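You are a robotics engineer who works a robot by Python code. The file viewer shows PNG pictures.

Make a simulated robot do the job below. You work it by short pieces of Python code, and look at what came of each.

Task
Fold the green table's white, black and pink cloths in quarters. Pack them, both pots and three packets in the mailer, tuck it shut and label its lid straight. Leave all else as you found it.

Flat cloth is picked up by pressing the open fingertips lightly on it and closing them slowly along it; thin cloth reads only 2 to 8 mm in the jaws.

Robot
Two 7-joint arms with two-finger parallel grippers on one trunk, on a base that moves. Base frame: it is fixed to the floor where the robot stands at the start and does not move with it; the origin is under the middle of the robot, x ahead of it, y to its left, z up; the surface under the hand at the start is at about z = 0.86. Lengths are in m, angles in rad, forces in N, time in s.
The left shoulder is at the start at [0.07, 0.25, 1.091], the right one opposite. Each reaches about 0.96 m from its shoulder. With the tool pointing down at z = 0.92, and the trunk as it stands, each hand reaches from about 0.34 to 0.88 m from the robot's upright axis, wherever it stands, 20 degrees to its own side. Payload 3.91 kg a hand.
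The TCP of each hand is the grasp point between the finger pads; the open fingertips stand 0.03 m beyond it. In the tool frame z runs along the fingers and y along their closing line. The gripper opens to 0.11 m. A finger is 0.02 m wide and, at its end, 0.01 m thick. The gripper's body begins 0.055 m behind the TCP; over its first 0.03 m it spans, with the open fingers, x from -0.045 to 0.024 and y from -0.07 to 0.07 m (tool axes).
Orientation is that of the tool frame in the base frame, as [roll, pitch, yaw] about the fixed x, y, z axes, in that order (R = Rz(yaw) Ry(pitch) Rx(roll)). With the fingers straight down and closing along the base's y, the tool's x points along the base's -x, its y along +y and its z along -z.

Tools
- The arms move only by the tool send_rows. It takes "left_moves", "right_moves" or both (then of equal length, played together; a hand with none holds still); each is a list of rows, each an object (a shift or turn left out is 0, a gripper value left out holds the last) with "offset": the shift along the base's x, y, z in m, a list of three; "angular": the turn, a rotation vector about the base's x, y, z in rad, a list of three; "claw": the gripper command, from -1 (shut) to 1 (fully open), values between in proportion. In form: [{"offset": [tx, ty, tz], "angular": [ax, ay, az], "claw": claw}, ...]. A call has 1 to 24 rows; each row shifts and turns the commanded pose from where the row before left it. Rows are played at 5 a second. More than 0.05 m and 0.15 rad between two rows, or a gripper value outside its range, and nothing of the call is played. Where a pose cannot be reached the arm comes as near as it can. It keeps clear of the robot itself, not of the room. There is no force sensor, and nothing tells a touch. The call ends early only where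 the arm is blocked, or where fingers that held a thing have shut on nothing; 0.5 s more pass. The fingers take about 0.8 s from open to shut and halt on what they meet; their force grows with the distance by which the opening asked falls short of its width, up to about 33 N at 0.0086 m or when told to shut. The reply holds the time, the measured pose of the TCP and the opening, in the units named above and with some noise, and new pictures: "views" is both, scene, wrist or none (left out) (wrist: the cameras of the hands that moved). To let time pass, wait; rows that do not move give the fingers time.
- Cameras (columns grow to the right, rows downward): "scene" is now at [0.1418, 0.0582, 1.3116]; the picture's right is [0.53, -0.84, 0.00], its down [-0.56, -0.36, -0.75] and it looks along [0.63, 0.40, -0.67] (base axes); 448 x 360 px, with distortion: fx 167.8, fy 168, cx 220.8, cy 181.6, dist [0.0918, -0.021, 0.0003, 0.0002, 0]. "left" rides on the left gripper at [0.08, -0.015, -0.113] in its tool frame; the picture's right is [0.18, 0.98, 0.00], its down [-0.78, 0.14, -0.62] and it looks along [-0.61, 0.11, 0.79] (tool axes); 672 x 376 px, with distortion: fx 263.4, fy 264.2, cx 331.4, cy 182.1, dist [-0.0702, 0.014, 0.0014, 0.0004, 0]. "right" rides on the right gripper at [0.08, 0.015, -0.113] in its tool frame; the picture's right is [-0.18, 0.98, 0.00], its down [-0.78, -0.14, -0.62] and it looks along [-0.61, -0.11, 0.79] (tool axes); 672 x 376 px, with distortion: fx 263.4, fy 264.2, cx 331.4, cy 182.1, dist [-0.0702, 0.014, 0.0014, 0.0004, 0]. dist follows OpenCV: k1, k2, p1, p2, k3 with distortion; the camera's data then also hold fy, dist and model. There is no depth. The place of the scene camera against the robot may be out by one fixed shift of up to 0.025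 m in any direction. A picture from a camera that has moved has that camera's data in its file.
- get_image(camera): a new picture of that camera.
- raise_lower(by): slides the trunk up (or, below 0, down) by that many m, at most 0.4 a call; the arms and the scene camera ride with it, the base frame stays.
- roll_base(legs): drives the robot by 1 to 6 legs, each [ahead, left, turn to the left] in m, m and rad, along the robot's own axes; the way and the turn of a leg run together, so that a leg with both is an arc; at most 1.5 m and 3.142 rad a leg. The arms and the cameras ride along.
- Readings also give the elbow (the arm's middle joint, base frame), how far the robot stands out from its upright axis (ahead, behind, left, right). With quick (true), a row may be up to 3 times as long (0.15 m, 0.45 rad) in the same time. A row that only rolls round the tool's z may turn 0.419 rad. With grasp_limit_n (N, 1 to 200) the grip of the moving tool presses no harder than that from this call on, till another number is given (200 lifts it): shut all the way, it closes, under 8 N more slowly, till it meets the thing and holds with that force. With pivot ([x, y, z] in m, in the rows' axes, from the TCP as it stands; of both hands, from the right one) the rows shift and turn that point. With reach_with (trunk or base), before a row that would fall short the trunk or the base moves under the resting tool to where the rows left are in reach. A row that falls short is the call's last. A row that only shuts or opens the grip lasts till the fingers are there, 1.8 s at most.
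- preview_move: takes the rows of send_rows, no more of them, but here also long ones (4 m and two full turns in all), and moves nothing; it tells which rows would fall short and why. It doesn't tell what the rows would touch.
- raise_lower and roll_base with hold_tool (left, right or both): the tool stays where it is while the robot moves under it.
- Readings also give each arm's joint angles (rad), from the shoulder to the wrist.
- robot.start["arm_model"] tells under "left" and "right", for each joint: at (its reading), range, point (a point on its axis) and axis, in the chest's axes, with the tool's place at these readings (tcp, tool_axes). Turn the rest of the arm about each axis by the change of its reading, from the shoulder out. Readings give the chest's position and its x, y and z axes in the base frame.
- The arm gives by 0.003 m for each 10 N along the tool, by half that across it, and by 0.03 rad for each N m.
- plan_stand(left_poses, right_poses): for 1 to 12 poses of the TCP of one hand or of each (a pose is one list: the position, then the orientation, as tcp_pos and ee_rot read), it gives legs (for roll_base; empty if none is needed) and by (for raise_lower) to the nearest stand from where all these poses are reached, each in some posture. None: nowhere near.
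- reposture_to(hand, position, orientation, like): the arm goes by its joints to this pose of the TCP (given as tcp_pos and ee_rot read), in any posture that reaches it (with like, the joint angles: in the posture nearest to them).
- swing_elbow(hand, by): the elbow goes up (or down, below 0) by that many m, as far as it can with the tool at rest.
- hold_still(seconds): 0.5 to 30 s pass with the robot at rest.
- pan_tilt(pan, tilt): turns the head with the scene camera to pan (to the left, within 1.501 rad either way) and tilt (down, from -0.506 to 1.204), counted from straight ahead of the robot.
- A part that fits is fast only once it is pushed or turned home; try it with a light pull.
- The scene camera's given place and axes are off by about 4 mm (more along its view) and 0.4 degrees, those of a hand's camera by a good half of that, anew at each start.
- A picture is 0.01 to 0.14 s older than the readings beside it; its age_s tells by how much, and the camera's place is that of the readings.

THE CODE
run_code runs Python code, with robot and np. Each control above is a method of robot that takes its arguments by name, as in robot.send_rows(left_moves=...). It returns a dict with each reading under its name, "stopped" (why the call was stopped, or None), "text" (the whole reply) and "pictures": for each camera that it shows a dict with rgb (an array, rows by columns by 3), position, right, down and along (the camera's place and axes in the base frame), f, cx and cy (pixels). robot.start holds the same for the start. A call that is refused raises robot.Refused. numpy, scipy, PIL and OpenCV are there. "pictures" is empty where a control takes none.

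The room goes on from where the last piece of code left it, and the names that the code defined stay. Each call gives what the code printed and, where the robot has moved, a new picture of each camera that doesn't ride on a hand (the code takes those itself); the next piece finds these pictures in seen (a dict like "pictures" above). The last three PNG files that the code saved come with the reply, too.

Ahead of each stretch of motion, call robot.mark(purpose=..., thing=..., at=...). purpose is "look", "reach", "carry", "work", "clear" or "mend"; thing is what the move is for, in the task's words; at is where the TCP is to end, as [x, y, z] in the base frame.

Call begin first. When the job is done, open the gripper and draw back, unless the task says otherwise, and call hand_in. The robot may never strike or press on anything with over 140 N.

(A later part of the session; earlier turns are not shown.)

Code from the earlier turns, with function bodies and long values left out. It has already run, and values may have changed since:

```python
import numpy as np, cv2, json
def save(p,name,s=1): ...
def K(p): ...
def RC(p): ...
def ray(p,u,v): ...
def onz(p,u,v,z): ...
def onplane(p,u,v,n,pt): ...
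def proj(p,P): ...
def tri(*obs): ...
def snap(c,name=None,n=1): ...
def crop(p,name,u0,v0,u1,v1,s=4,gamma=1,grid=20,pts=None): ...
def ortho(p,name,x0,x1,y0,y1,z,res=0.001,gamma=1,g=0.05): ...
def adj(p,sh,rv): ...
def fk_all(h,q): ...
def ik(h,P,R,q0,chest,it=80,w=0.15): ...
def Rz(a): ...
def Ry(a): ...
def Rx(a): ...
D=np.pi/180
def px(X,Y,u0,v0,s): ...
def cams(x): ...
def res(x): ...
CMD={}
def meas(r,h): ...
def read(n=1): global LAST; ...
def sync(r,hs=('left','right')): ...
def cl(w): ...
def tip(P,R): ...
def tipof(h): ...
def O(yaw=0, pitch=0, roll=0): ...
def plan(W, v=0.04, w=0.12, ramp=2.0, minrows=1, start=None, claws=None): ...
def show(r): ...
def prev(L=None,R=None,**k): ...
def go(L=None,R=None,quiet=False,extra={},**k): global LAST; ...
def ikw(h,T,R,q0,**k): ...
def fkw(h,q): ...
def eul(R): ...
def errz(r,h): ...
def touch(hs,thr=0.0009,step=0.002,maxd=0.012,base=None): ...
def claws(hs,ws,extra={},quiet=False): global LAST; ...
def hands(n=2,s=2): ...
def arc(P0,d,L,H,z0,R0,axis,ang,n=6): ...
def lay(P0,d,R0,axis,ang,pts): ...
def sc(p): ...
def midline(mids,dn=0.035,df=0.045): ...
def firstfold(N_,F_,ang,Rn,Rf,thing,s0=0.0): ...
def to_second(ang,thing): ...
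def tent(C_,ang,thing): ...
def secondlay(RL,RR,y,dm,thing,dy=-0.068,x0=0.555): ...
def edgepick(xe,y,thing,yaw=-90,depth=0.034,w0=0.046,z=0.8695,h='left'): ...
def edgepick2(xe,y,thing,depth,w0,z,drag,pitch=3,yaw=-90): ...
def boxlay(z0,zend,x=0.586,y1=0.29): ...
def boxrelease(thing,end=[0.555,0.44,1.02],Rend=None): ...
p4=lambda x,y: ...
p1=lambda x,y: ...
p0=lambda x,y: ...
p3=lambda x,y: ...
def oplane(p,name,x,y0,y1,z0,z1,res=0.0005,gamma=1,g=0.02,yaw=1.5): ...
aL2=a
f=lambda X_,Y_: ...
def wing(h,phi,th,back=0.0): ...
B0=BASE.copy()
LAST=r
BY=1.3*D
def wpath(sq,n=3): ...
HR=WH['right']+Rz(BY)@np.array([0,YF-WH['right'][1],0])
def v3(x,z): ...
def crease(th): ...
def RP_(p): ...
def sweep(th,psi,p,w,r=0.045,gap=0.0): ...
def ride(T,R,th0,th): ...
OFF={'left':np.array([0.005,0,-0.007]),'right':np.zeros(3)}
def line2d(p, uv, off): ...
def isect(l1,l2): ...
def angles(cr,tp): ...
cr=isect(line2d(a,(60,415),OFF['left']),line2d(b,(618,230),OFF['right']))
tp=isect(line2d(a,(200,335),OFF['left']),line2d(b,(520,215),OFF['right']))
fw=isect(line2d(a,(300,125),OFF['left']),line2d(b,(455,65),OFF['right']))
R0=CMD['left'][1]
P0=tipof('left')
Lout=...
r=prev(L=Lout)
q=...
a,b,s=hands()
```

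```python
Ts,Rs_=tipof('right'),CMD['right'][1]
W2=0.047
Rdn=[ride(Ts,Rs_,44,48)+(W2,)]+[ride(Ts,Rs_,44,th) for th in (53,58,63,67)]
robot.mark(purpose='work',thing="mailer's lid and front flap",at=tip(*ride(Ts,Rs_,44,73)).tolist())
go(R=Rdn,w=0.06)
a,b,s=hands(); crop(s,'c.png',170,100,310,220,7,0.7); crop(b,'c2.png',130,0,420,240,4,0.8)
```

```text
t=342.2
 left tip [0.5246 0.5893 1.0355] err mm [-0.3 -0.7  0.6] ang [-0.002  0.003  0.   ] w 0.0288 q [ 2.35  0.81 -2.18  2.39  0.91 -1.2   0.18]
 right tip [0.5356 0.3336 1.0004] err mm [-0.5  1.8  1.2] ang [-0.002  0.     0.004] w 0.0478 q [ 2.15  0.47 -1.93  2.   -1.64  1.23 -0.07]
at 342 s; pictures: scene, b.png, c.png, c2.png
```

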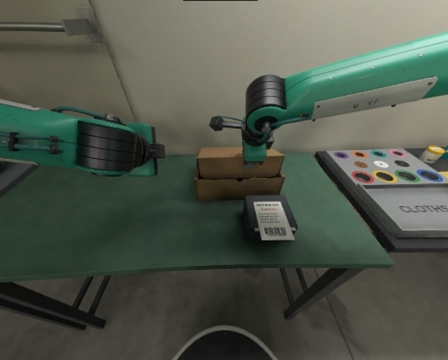

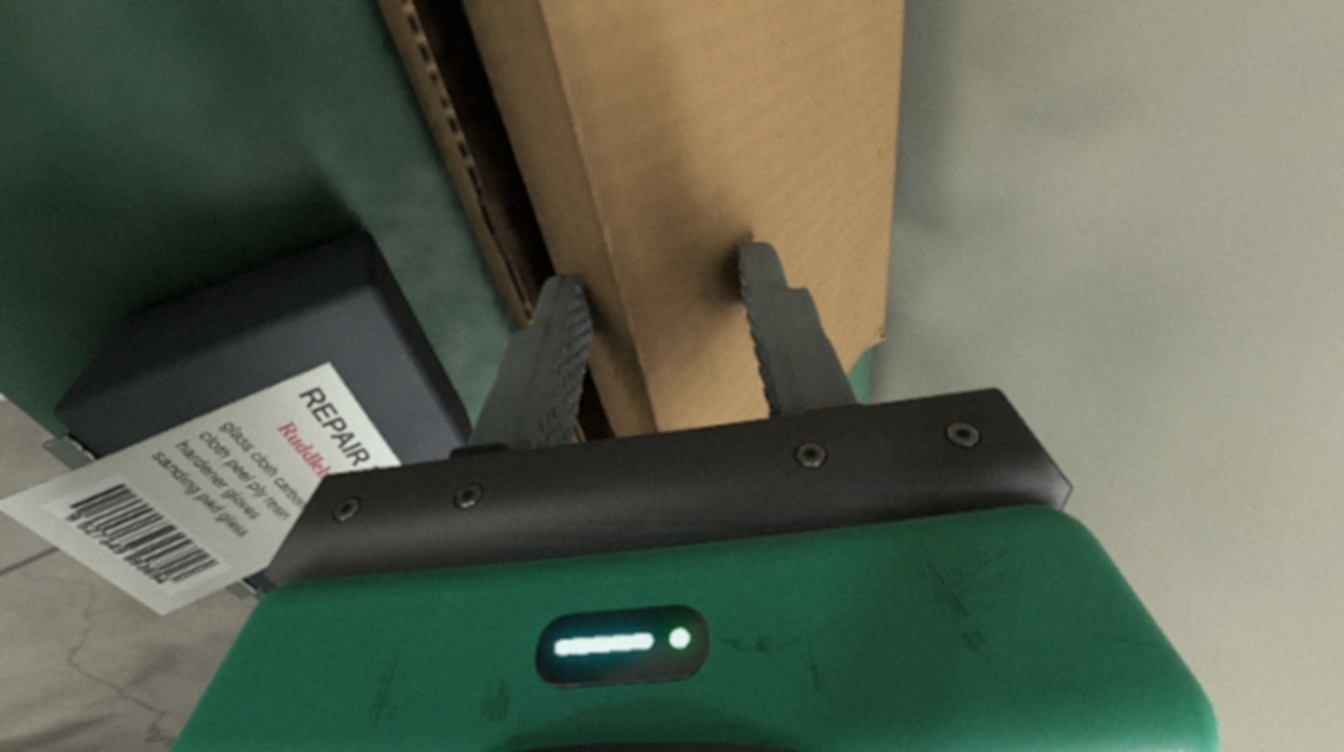

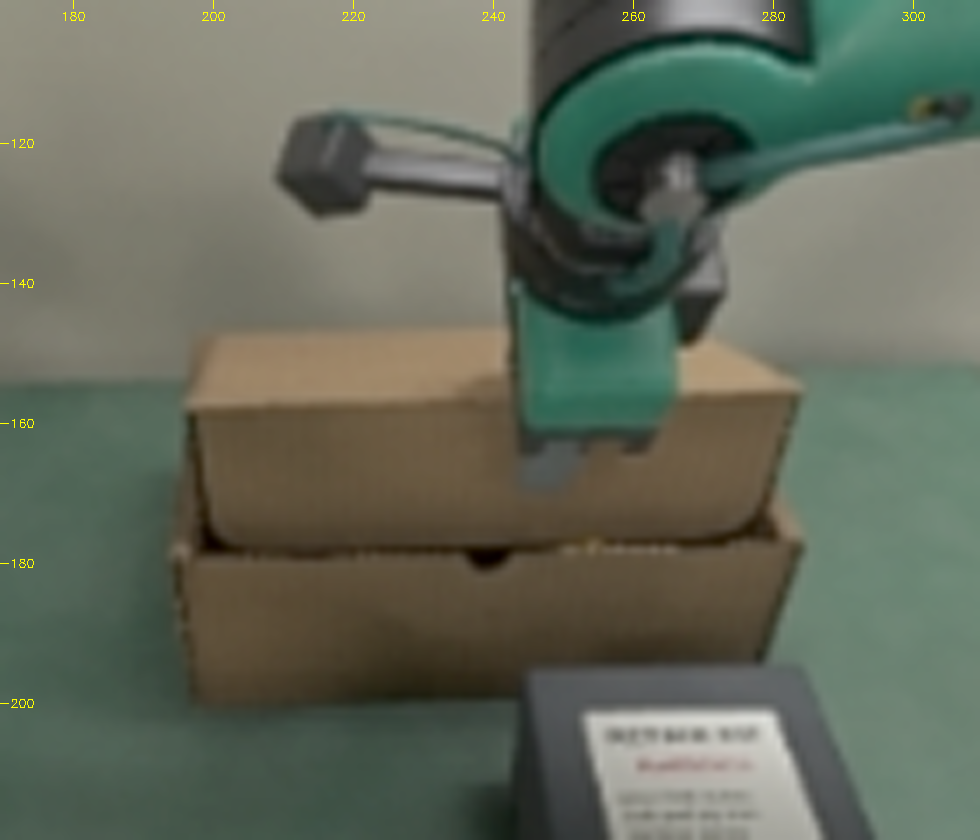

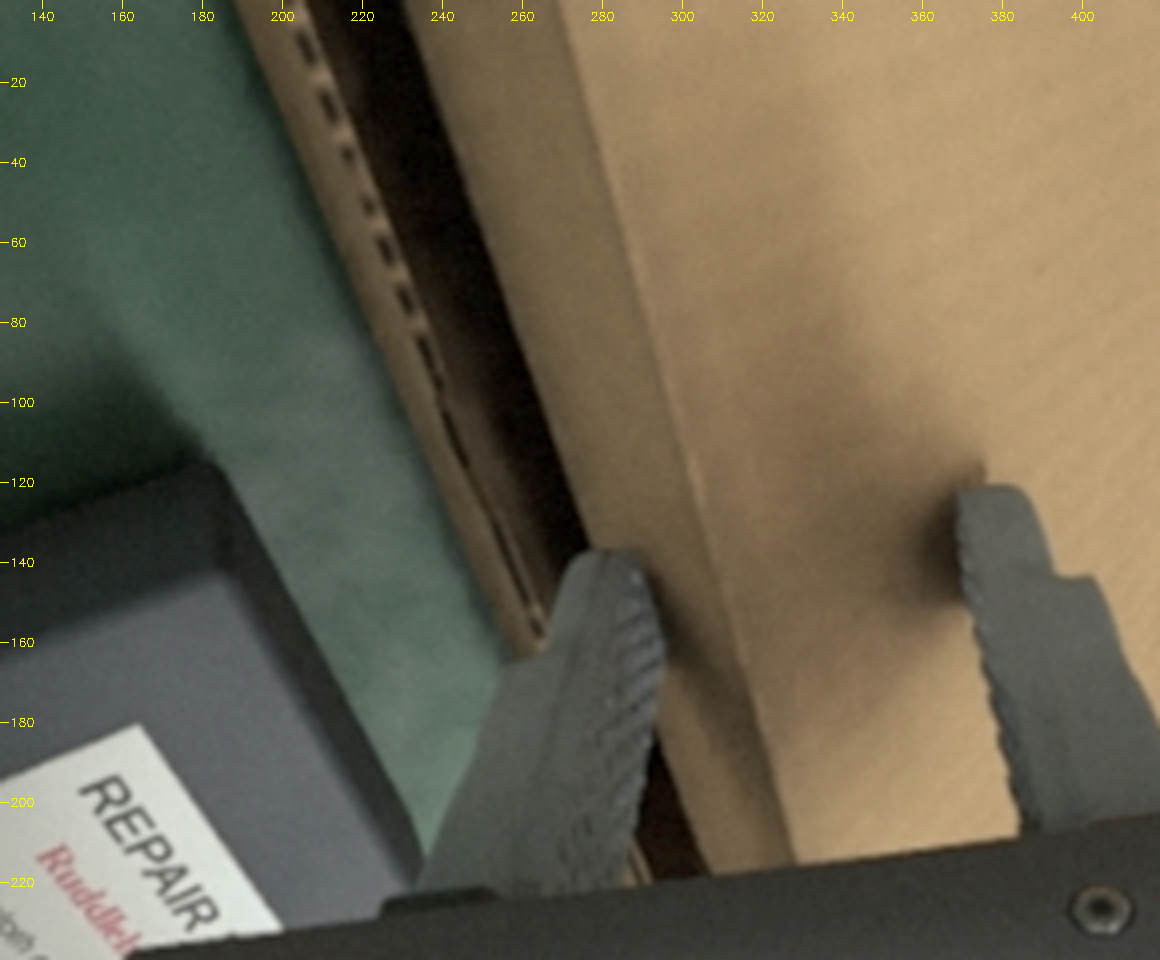

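```python
Fin0=Ts+W2/2*v3(np.cos(5*D),np.sin(5*D))
def press(th,p,w):
    F,_=ride(Fin0,Rs_,44,th-1.2)   # the narrowed jaws hold the lid 1.2 deg lower than the ride angle
    return F-w/2*v3(np.cos(p*D),np.sin(p*D)),RP_(p),w
Rp=[ride(Ts,Rs_,44,72)+(W2,),press(76,22,0.053),press(81,10,0.06),press(86,3,0.064),press(90,0,0.064)]
for x in Rp: print(x[0].round(4))
robot.mark(purpose='work',thing="mailer's lid and front flap",at=tip(*Rp[-1][:2]).tolist())
go(R=Rp,w=0.08,v=0.008)
a,b,s=hands(); crop(s,'c.png',170,100,310,220,7,0.7); crop(a,'c2.png',130,90,420,240,4,0.6)
```

```text
[0.5332 0.3317 0.9868]
[0.5265 0.3316 0.9836]
[0.5191 0.3314 0.9773]
[0.5151 0.3313 0.9696]
[0.5146 0.3313 0.9623]
t=345.1
 left tip [0.5247 0.5892 1.0353] err mm [-0.2 -0.8  0.4] ang [-0.002  0.003  0.   ] w 0.0288 q [ 2.35  0.81 -2.18  2.39  0.91 -1.2   0.18]
 right tip [0.5145 0.3327 0.9632] err mm [-0.1  1.4  0.9] ang [-0.     0.002  0.003] w 0.0648 q [ 2.02  0.44 -1.9   1.76 -1.19  1.38 -0.38]
at 345 s; pictures: scene, b.png, c.png, c2.png
```

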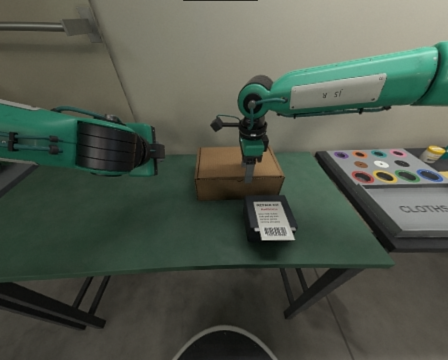

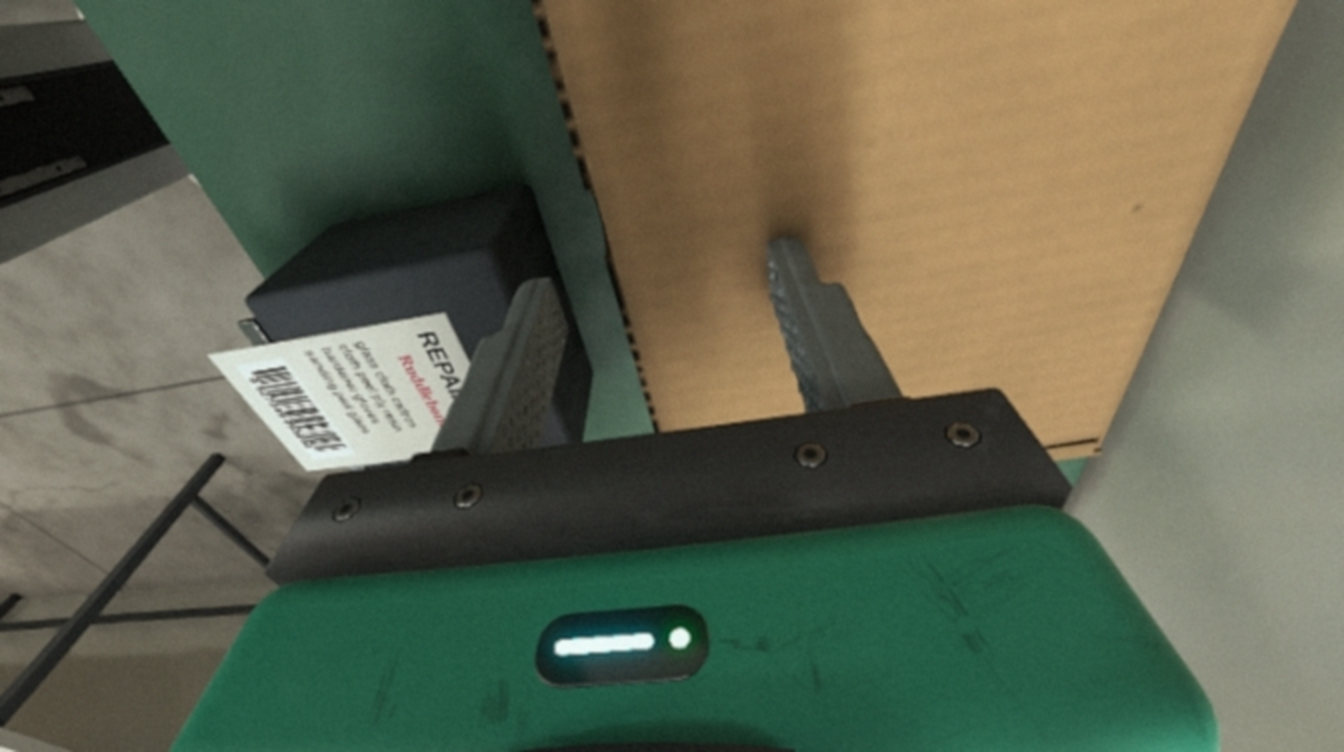

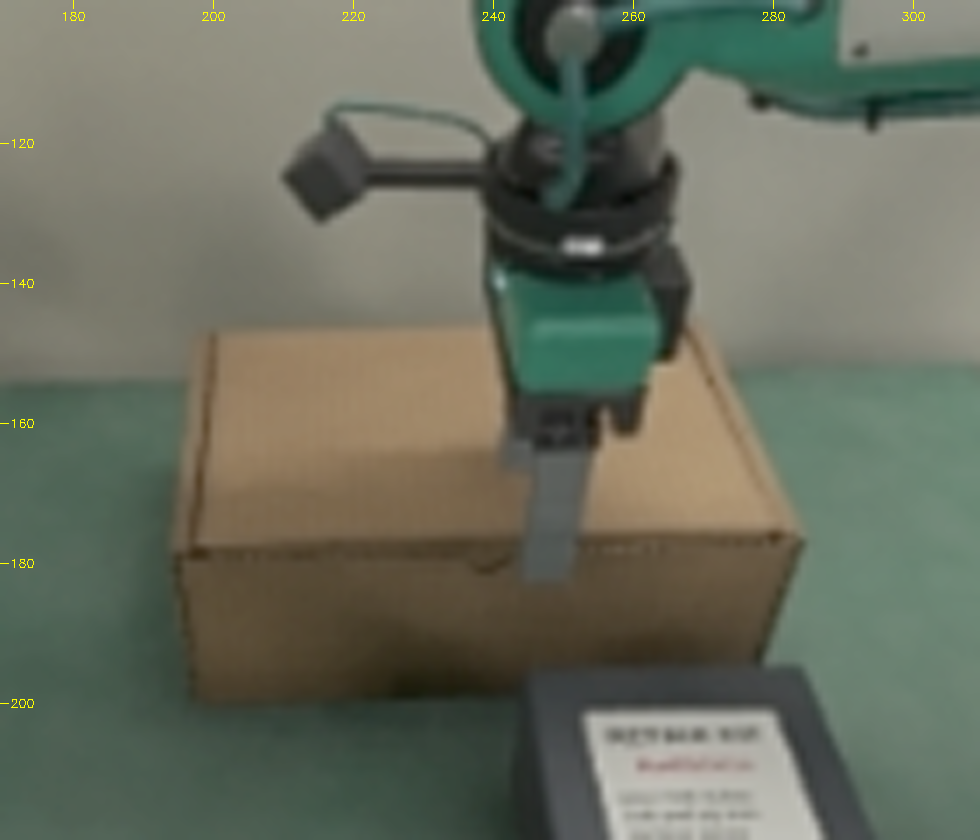

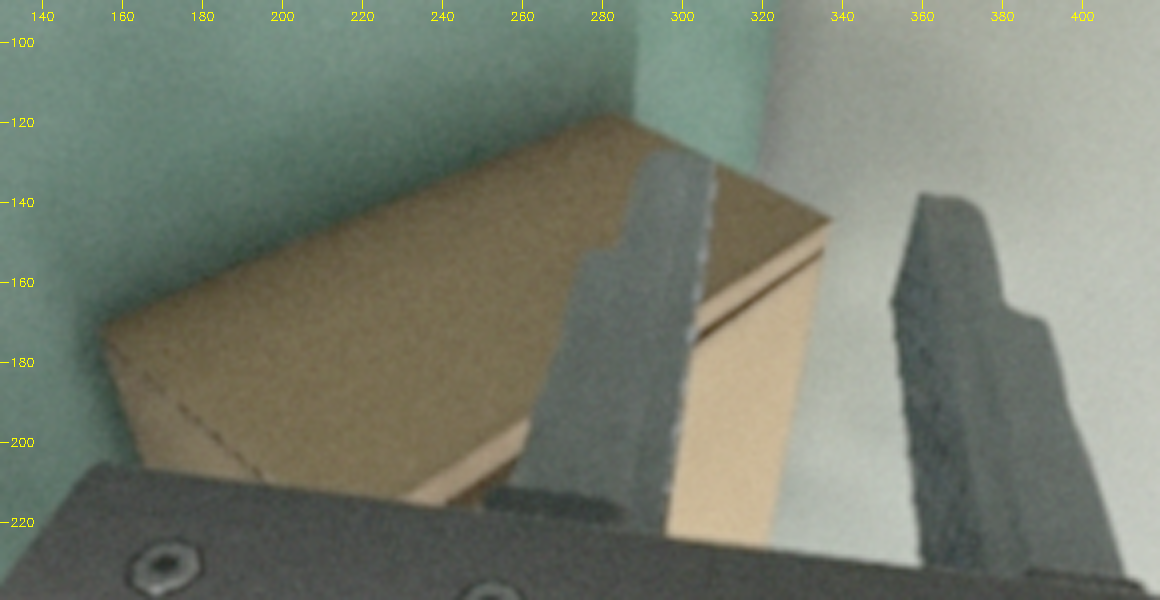

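```python
touch(['right'],thr=0.0012,step=0.002,maxd=0.0059)
a,b,s=hands(); crop(s,'c.png',170,100,310,220,7,0.7); crop(a,'c2.png',130,90,420,240,4,0.6)
```

```text
right cmd 0.9603 err 0.2
right cmd 0.9583 err 0.9
right cmd 0.9563 err 0.6
t=346.6
 left tip [0.5247 0.5893 1.0354] err mm [-0.2 -0.7  0.5] ang [-0.002  0.003  0.   ] w 0.0288 q [ 2.35  0.81 -2.18  2.39  0.91 -1.2   0.18]
 right tip [0.5144 0.3327 0.9578] err mm [-0.2  1.4  1.5] ang [ 0.    -0.001  0.004] w 0.0648 q [ 2.02  0.44 -1.9   1.77 -1.2   1.37 -0.38]
at 347 s; pictures: scene, b.png, c.png, c2.png
```

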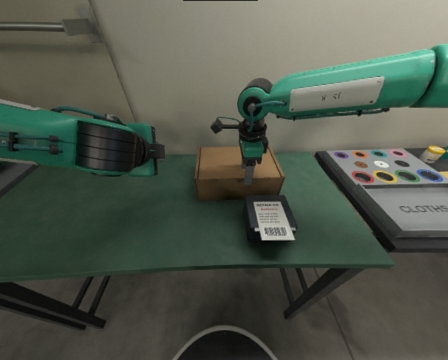

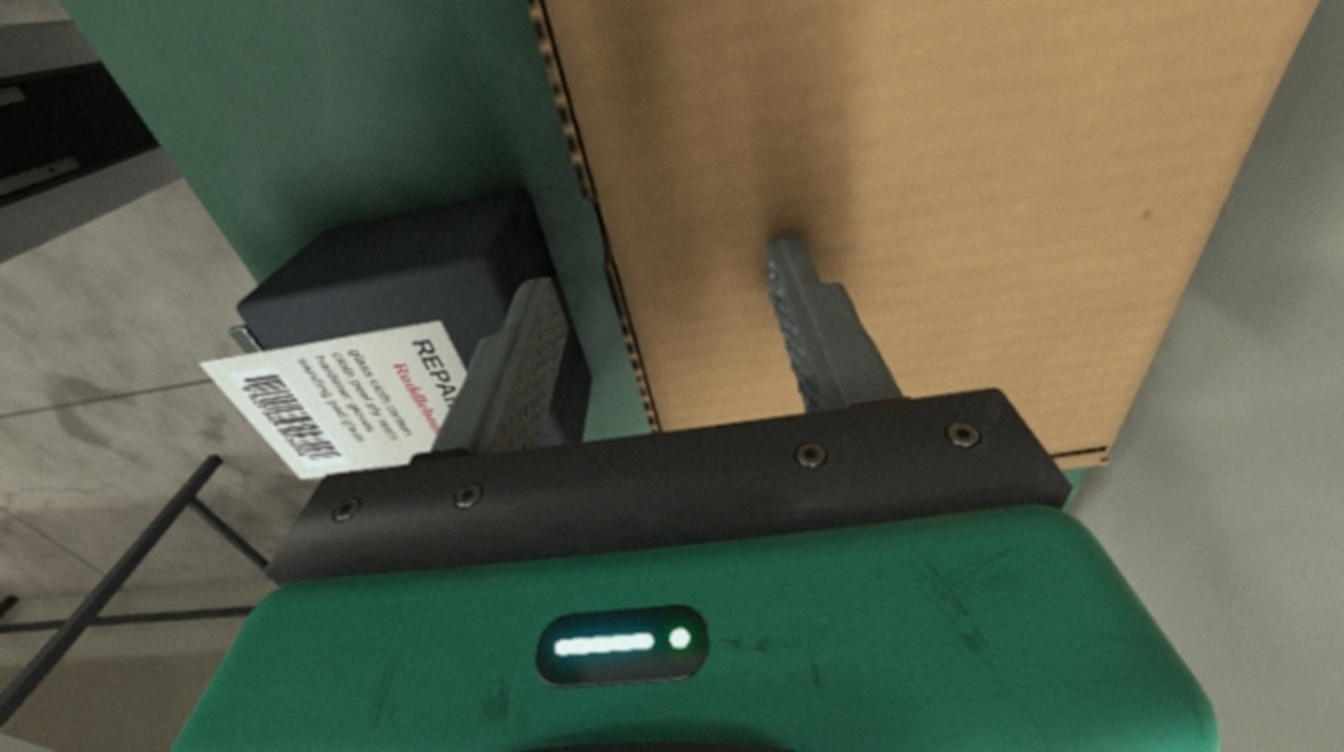

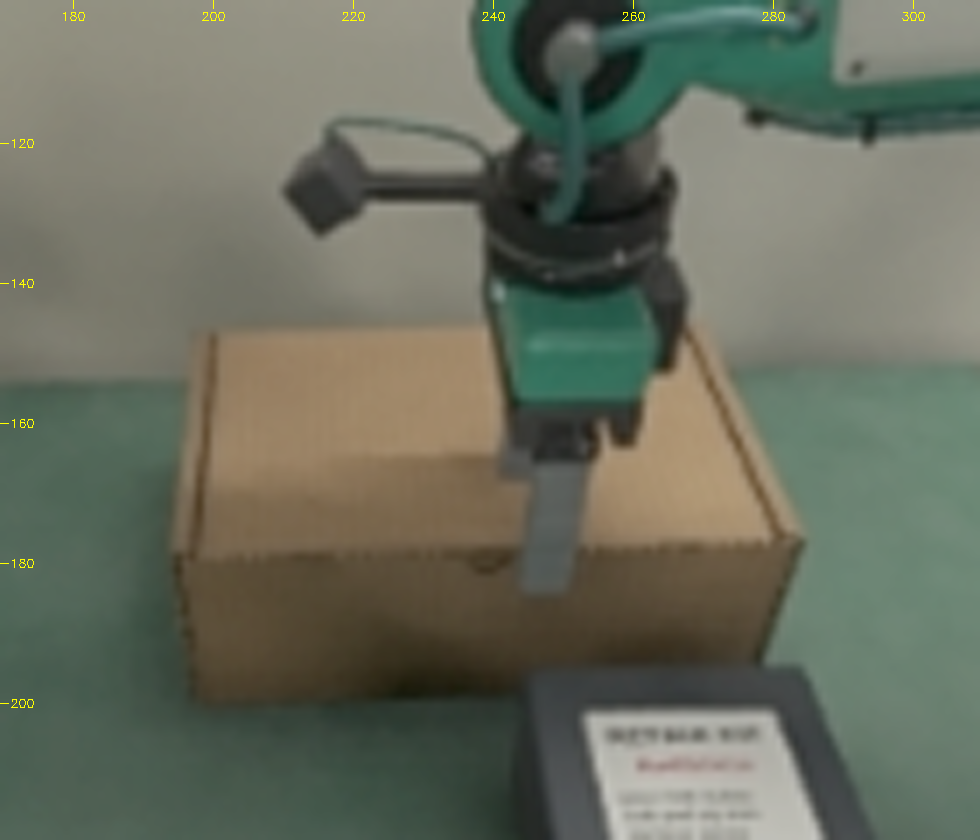

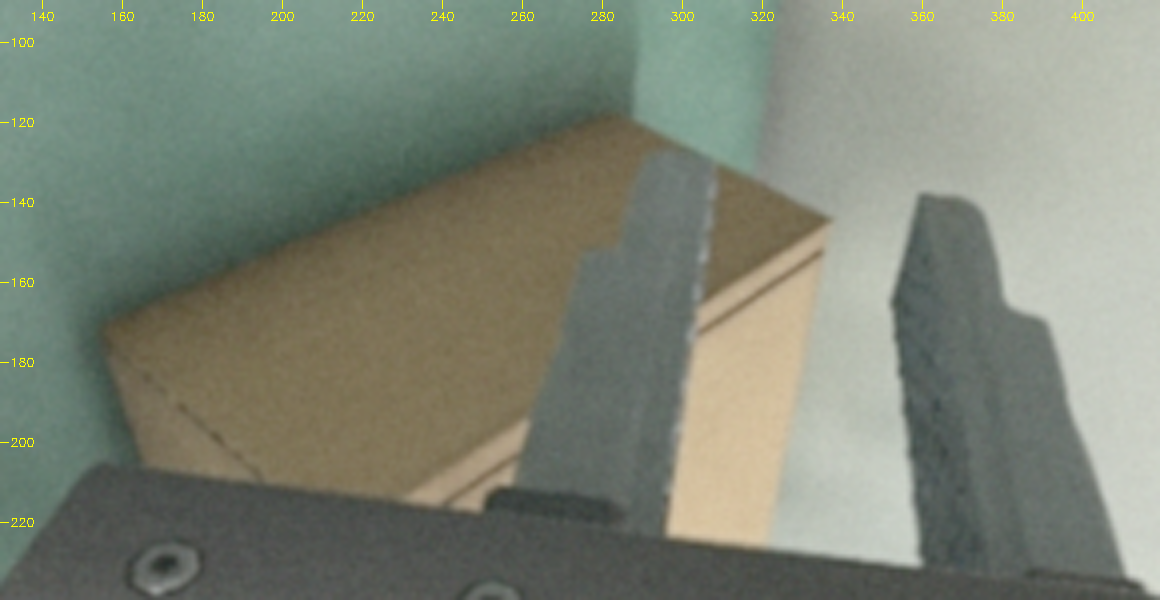

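```python
b1=b
robot.mark(purpose='clear',thing="mailer's lid",at=[0.51,0.30,1.08])
go(R=[((0.5146,0.331,0.99),RP_(0),0.06),((0.52,0.31,1.06),RP_(5),0.03)],v=0.03)
a,b,s=hands(); crop(s,'c.png',170,100,310,250,6,0.7); crop(a,'c2.png',130,90,420,240,4,0.6)
for bx,by in [(-0.19,-0.07),(-0.22,-0.07),(-0.2,-0.12),(-0.22,0)]:
    BASE=B0+np.array([bx,by,-0.15]); q=np.array(LAST['left_joint angles']); print(bx,by)
    for T,R in [((0.525+bx,0.59+by,1.035),O(-90,55)),((0.29,0.38,0.98),O(-90,80)),((0.275,0.275,0.94),O(-90,90)),((0.328,0.275,0.94),O(-90,90)),((0.33,0.275,1.02),O(-90,70)),((0.55,0.357,0.99),O(-90,70))]:
        q,e,m,el=ikw('left',np.array(T),R,q); print('  ',np.round(T,3),round(e,4),round(m,2),q.round(2),el.round(2))
    q,e,m,el=ikw('right',np.array((0.64,0.357,0.96)),O(-90,25,25),np.array(LAST['right_joint angles'])); print('  R',round(e,4),round(m,2),q.round(2))
BASE=B0+np.array([0,0,-0.15])
```

```text
t=348.5
 left tip [0.5248 0.589  1.0354] err mm [-0.1 -1.   0.5] ang [-0.002  0.003  0.   ] w 0.0288 q [ 2.35  0.81 -2.18  2.39  0.91 -1.2   0.18]
 right tip [0.5201 0.3113 1.0597] err mm [ 0.   1.4 -0.3] ang [-0.002 -0.002  0.006] w 0.0408 q [ 2.16  0.49 -1.83  1.74 -1.14  1.49 -0.43]
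-0.19 -0.07
   [0.335 0.52  1.035] 0.0 0.13 [ 1.92  0.93 -1.72  2.39  0.86 -1.43 -0.03] [0.09 0.88 1.18]
   [0.29 0.38 0.98] 0.0 0.07 [ 1.85  0.29 -2.07  2.42  0.29 -1.94  0.6 ] [0.22 0.67 1.19]
   [0.275 0.275 0.94 ] 0.0 0.0 [ 1.99 -0.28 -2.3   2.17  0.56 -2.01  1.07] [0.2  0.45 1.24]
   [0.328 0.275 0.94 ] 0.0 0.02 [ 1.76 -0.03 -2.17  2.07  0.19 -1.99  0.68] [0.24 0.55 1.16]
   [0.33  0.275 1.02 ] 0.0 0.38 [ 2.09  0.08 -1.97  2.13  0.76 -1.62  0.61] [0.2  0.59 1.28]
   [0.55  0.357 0.99 ] 0.0 0.74 [ 1.62  0.38 -1.7   1.68  0.37 -1.27  0.02] [0.22 0.71 1.11]
  R 0.0 0.48 [ 1.64  0.08 -1.57  0.74 -1.48  1.02 -0.83]
-0.22 -0.07
   [0.305 0.52  1.035] 0.0 0.13 [ 1.92  0.93 -1.72  2.39  0.86 -1.43 -0.03] [0.06 0.88 1.18]
   [0.29 0.38 0.98] 0.0 0.12 [ 1.62  0.42 -1.87  2.36  0.11 -1.89  0.31] [0.19 0.72 1.11]
   [0.275 0.275 0.94 ] 0.0 0.4 [ 0.59  0.11 -1.23  2.12 -0.87 -1.58 -0.53] [0.05 0.6  0.76]
   [0.328 0.275 0.94 ] 0.0 0.46 [ 0.51  0.05 -1.05  2.01 -0.86 -1.37 -0.6 ] [0.02 0.58 0.75]
   [0.33  0.275 1.02 ] 0.0 0.22 [ 0.69 -0.18 -0.82  2.06 -0.51 -1.77 -0.97] [0.07 0.49 0.8 ]
   [0.55  0.357 0.99 ] 0.0 0.5 [ 0.93  0.1  -0.72  1.57 -0.13 -1.3  -0.81] [0.15 0.6  0.87]
  R 0.0 0.33 [ 1.63 -0.07 -1.54  0.41 -1.41  1.05 -1.04]
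-0.2 -0.12
   [0.325 0.47  1.035] 0.0 0.13 [ 1.92  0.93 -1.72  2.39  0.86 -1.43 -0.03] [0.08 0.83 1.18]
   [0.29 0.38 0.98] 0.0 0.03 [ 1.4   0.61 -1.7   2.48 -0.06 -1.88  0.09] [0.17 0.74 1.03]
   [0.275 0.275 0.94 ] 0.0 0.26 [ 0.43  0.18 -1.12  2.26 -0.91 -1.48 -0.63] [0.01 0.58 0.73]
   [0.328 0.275 0.94 ] 0.0 0.36 [ 0.4   0.13 -0.96  2.16 -0.86 -1.31 -0.68] [0.   0.56 0.73]
   [0.33  0.275 1.02 ] 0.0 0.24 [ 0.58 -0.17 -0.74  2.21 -0.54 -1.76 -1.11] [0.06 0.45 0.77]
   [0.55  0.357 0.99 ] 0.0 0.53 [ 0.82  0.12 -0.58  1.71 -0.12 -1.32 -0.95] [0.14 0.56 0.83]
  R 0.0 0.3 [ 1.63 -0.11 -1.55  0.48 -1.45  1.04 -0.91]
-0.22 0
   [0.305 0.59  1.035] 0.0 0.13 [ 1.92  0.93 -1.72  2.39  0.86 -1.43 -0.03] [0.06 0.95 1.18]
   [0.29 0.38 0.98] 0.0 0.17 [ 1.95  0.08 -2.1   2.22  0.45 -1.83  0.71] [0.19 0.66 1.23]
   [0.275 0.275 0.94 ] 0.0025 0.0 [ 1.76 -0.22 -2.12  1.95  0.31 -2.01  0.7 ] [0.2  0.54 1.15]
   [0.328 0.275 0.94 ] 0.0 0.12 [ 1.36  0.   -1.8   1.85 -0.21 -1.89  0.17] [0.21 0.63 1.01]
   [0.33  0.275 1.02 ] 0.0 0.32 [ 1.89 -0.01 -1.82  1.9   0.66 -1.69  0.41] [0.2  0.62 1.21]
   [0.55  0.357 0.99 ] 0.0 0.6 [ 1.58  0.2  -1.65  1.45  0.36 -1.25 -0.03] [0.21 0.7  1.09]
  R 0.0 0.52 [ 1.63  0.12 -1.54  0.61 -1.4   1.05 -1.02]
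at 349 s; pictures: scene, b.png, c.png, c2.png
```

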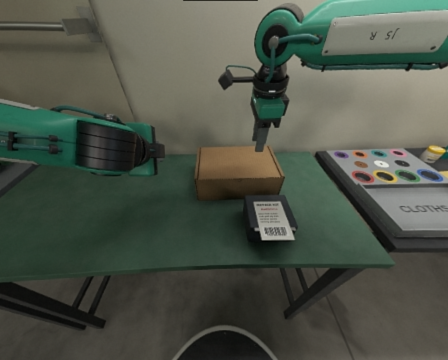

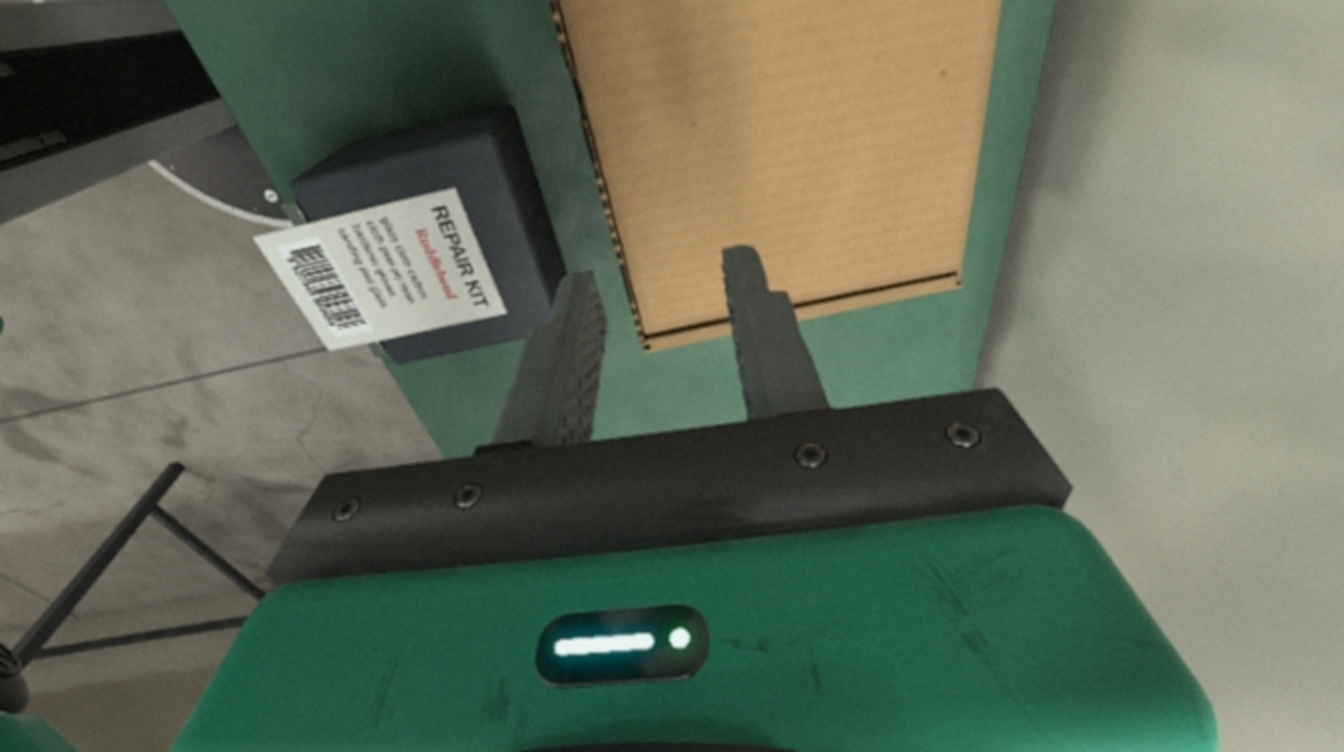

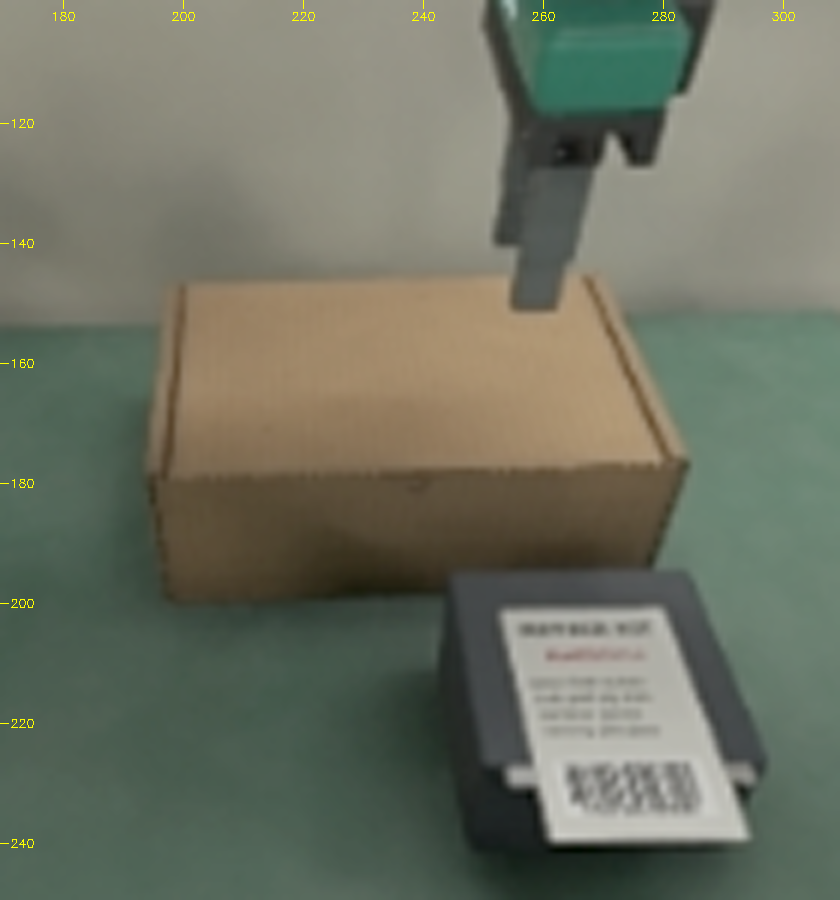

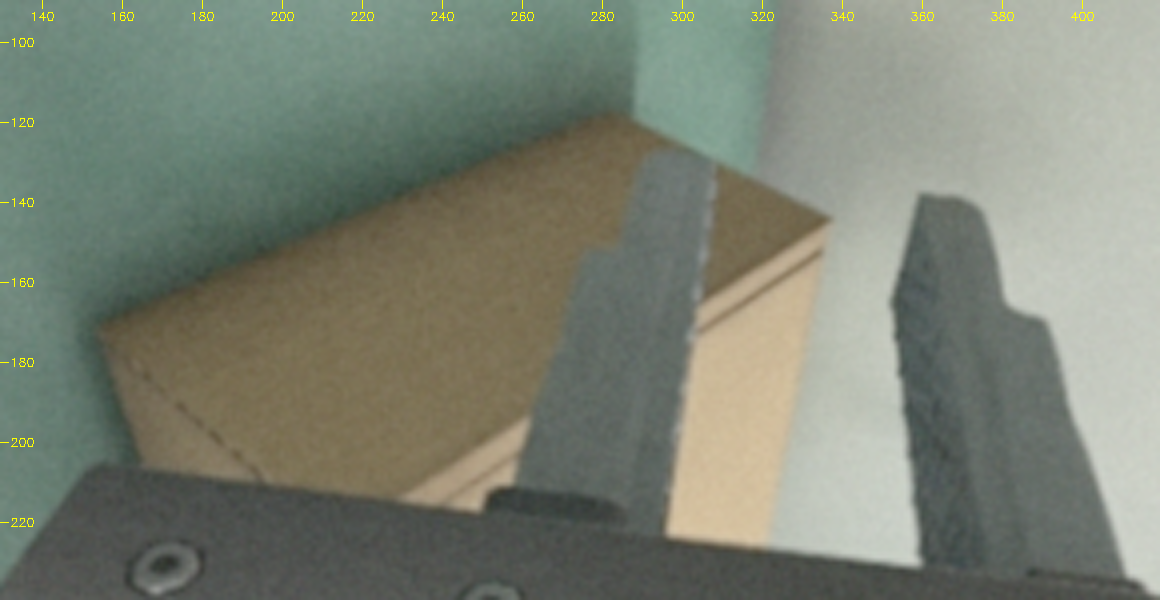

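```python
b2=b
P=lambda p,u,v:(p,)+px(u,v,0,0,2)
print('R-R'); 
print(tri(P(b1,201,363),P(b2,253,237)),tri(P(b1,441,321),P(b2,456,188)),tri(P(b1,300,479),P(b2,329,350)))
print('R-L')
for u,w in [((253,237),(232,192)),((456,188),(358,210)),((506,315),(381,263)),((329,350),(271,248))]:
    print(tri(P(b2,*u),P(aL2,*w)))
ortho(b2,'o.png',0.28,0.50,0.18,0.36,0.935,0.00025,0.6,g=0.02)
ortho(b2,'o2.png',0.46,0.71,0.18,0.52,0.958,0.0004,0.9,g=0.02)
crop(b1,'c.png',80,130,200,260,8,0.55)
```

```text
R-R
(array([0.3091, 0.3148, 0.9303]), [0.000754021941136464, 0.000754021941136529]) (array([0.4252, 0.3185, 0.9324]), [0.0001108546150557065, 0.00011085461505558557]) (array([0.3121, 0.2398, 0.932 ]), [0.0001969188113823256, 0.000196918811382352])
R-L
(array([0.3197, 0.3219, 0.9518]), [0.0045953809478186045, 0.004595380947818693])
(array([0.429 , 0.3248, 0.952 ]), [0.003065808831111442, 0.0030658088311115257])
(array([0.4319, 0.256 , 0.9577]), [0.0027514143736291578, 0.0027514143736292627])
(array([0.3275, 0.2555, 0.9596]), [0.004717697741993504, 0.004717697741993534])
at 349 s; pictures: o.png, o2.png, c.png
```

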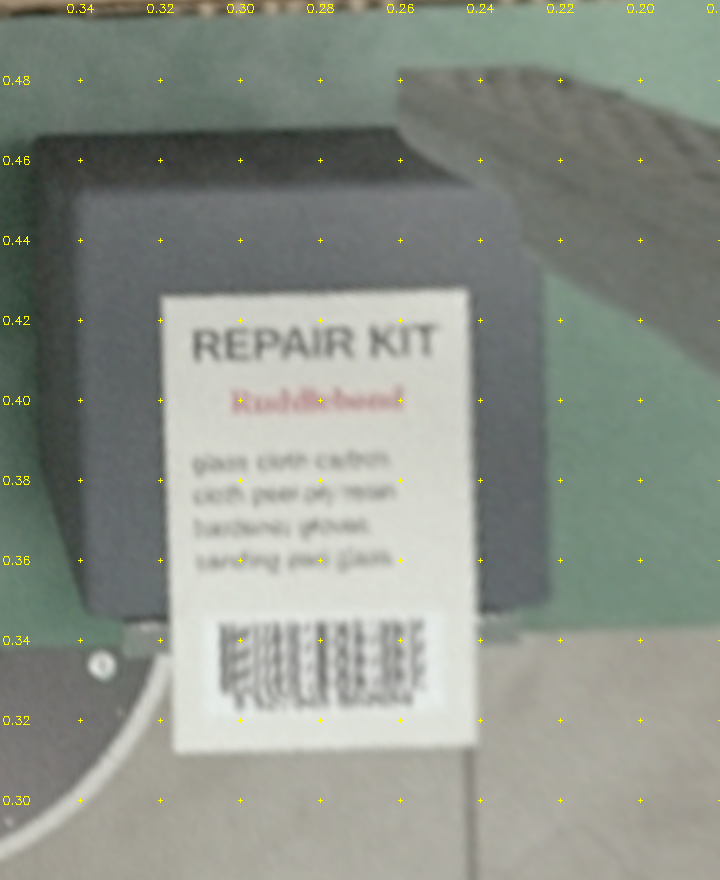

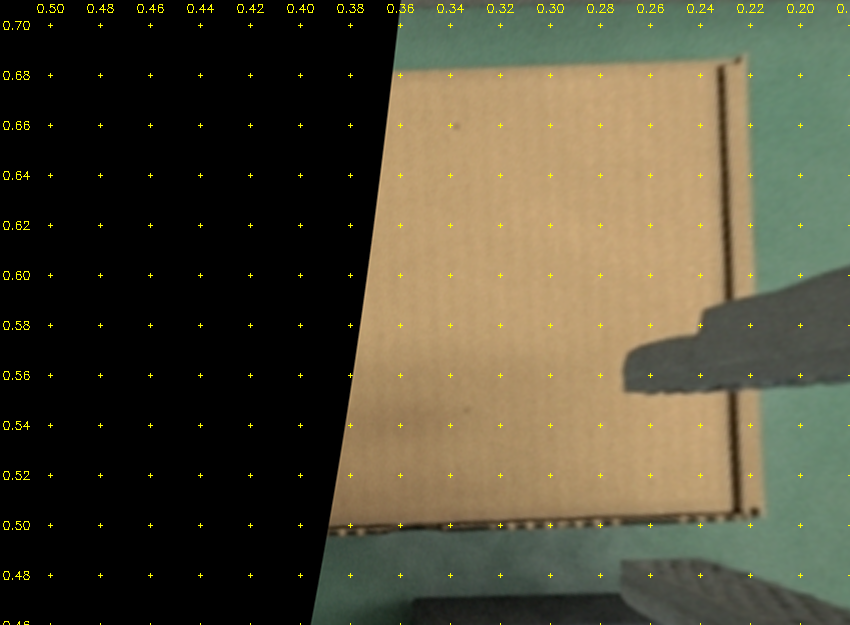

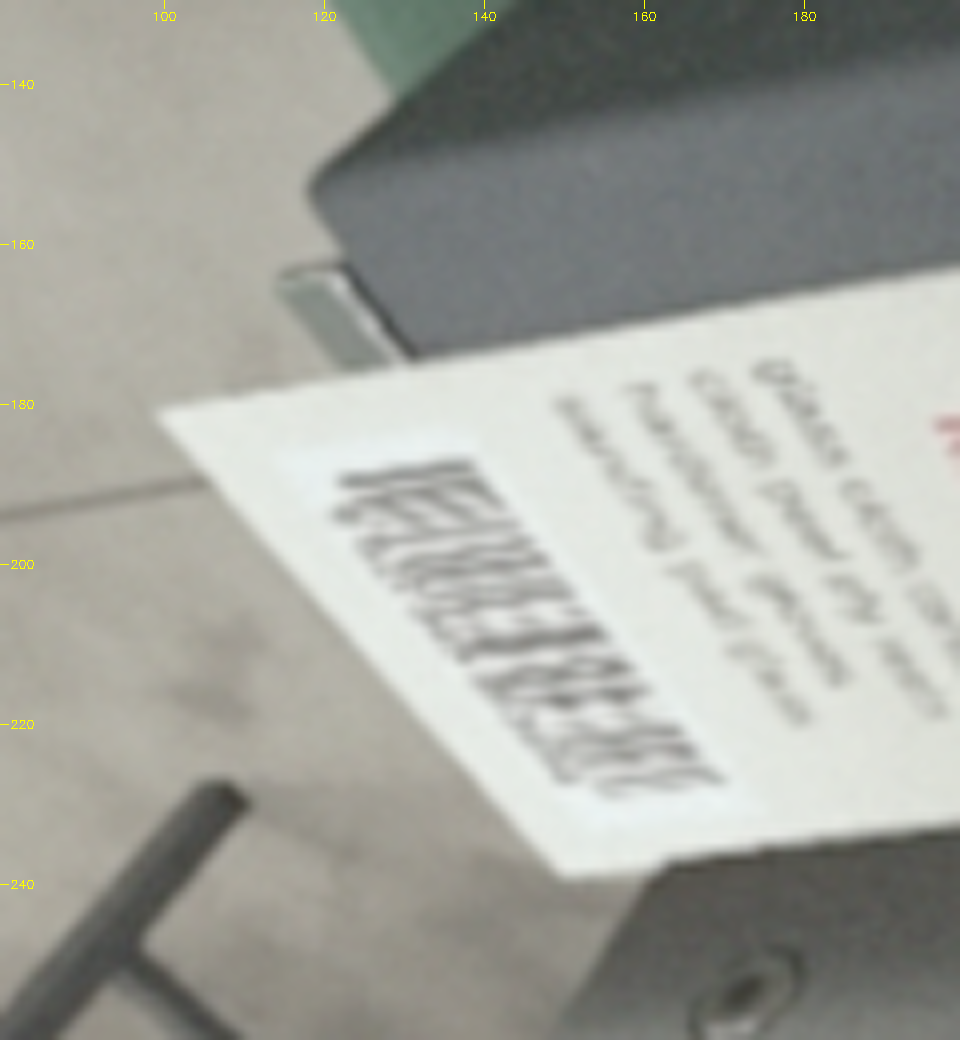

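```python
robot.mark(purpose='reach',thing='label',at=[0.30,0.278,0.94])
pose0=np.array(LAST['robot x, y, heading']); print(pose0)
r=robot.roll_base(legs=[[-0.22,-0.07,0]]); LAST=r; sync(r); show(r)
print(r['robot x, y, heading'],r['chest position'],r['stopped'])
BASE=np.array(r['chest position']); HEAD=r['robot x, y, heading'][2]
a,b,s=hands()
```

```text
[-0.038   0.3989 -0.003 ]
t=351.1
 left tip [0.3038 0.5202 1.0351] err mm [0. 0. 0.] ang [0. 0. 0.] w 0.0288 q [ 2.35  0.81 -2.18  2.39  0.91 -1.2   0.18]
 right tip [0.2996 0.2424 1.0601] err mm [0. 0. 0.] ang [0. 0. 0.] w 0.0317 q [ 2.16  0.49 -1.83  1.74 -1.14  1.5  -0.42]
[-0.259, 0.33, 0.002] [-0.254, 0.33, 1.09] None
at 351 s; pictures: scene, a.png, b.png
```

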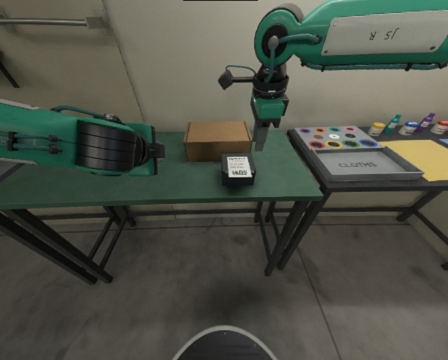

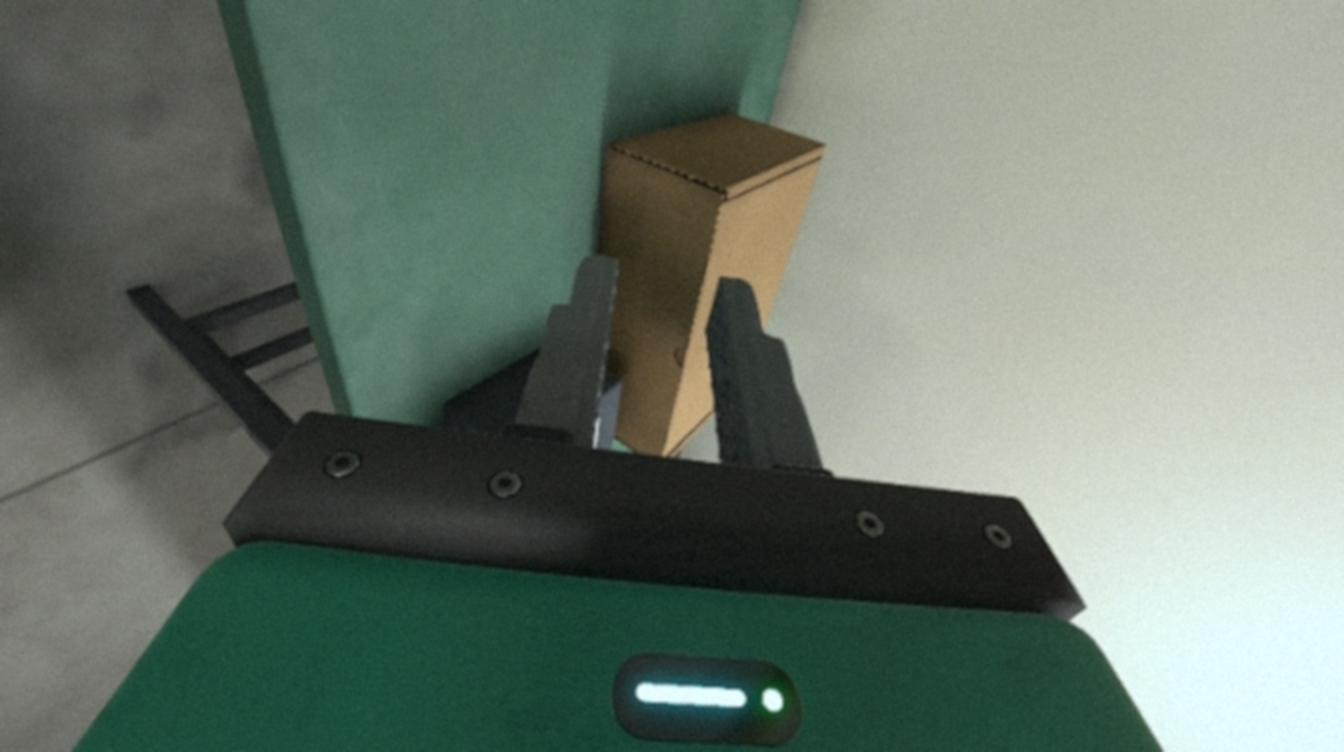

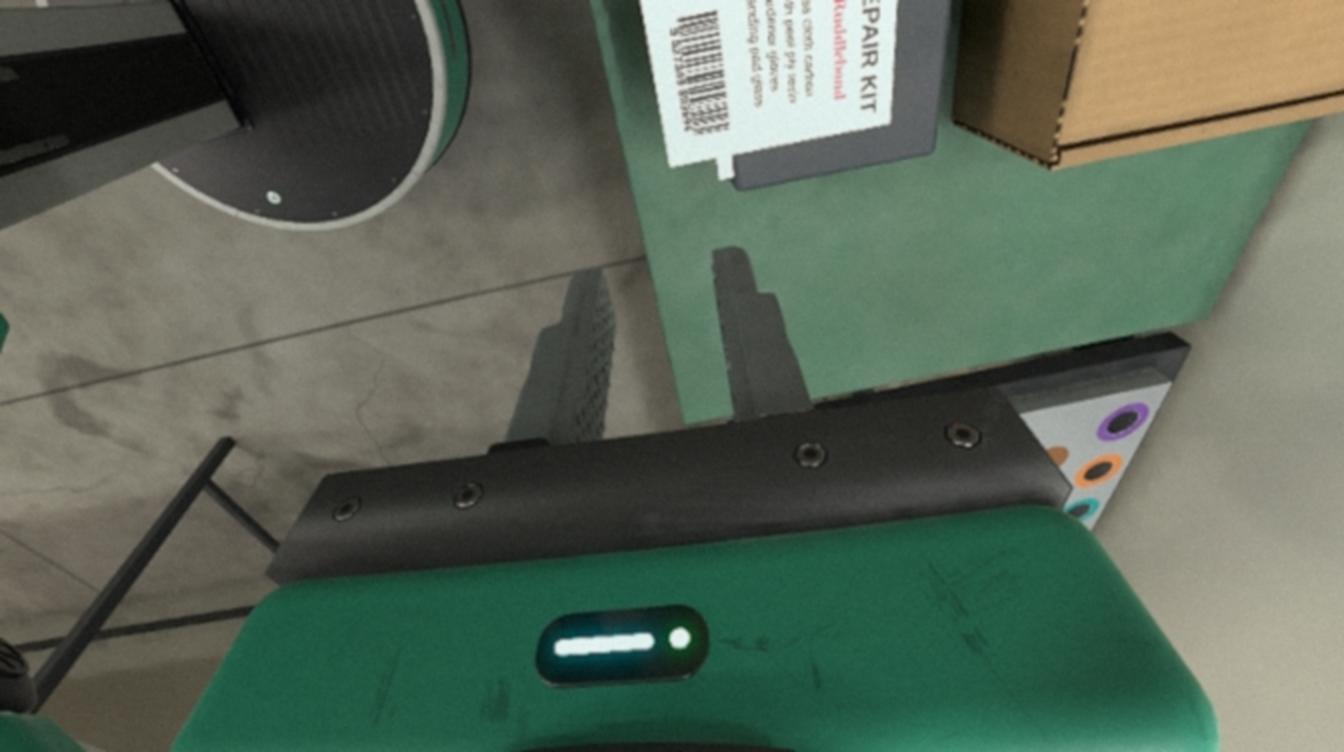

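```python
b3=b; a3=a
print(tri(P(b2,506,315),P(b3,891,125)),tri(P(b2,329,350),P(b3,670,168)))
print('FR top',tri(P(b2,646,350),P(b3,1053,168)))
RLB=Rz(1.3*D)@O(-90,90)
Lw=[((0.295,0.42,1.0),O(-90,70),0.03),((0.285,0.32,0.955),O(-90,85),0.032),((0.287,0.279,0.939),RLB,0.032)]
Rw=[((0.34,0.225,1.065),O(-90,7,12),0.02),((0.39,0.205,1.07),O(-90,9,26),0.012),((0.42,0.195,1.07),O(-90,10,35),0.0)]
_=prev(L=Lw,R=Rw)
_=prev(L=Lw+[((0.331,0.279,0.939),RLB),((0.33,0.279,0.98),O(-90,75)),((0.37,0.355,1.02),O(-90,65))])
```

```text
(array([0.4266, 0.2428, 0.9352]), [0.00013335572143960447, 0.00013335572143949984]) (array([0.3129, 0.2402, 0.9332]), [0.00034467929792929676, 0.00034467929792931433])
FR top (array([0.5043, 0.2159, 0.9574]), [0.000161999896430845, 0.00016199989643091877])
9 rows: every row is in reach
15 rows: every row is in reach
at 351 s; pictures: scene
```

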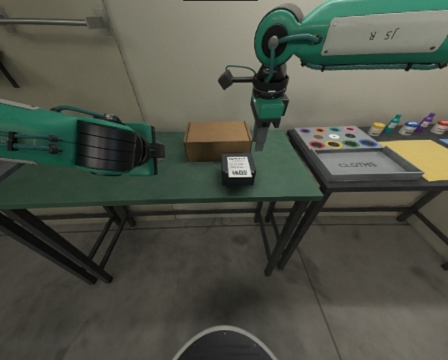

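```python
robot.mark(purpose='reach',thing='label',at=[0.30,0.279,0.939])
go(L=Lw,R=Rw,v=0.035,w=0.10)
a,b,s=hands()
```

```text
t=354.2
 left tip [0.2863 0.2795 0.9393] err mm [-0.7  0.5  0.4] ang [0.002 0.003 0.002] w 0.0317 q [ 1.85 -0.11 -2.22  2.09  0.33 -2.01  0.81]
 right tip [0.4193 0.1947 1.0699] err mm [-0.8 -0.3 -0.1] ang [-0.001 -0.003 -0.002] w 0.0000 q [ 1.91  0.73 -1.66  1.52 -1.03  1.16 -0.77]
at 354 s; pictures: scene, a.png, b.png
```

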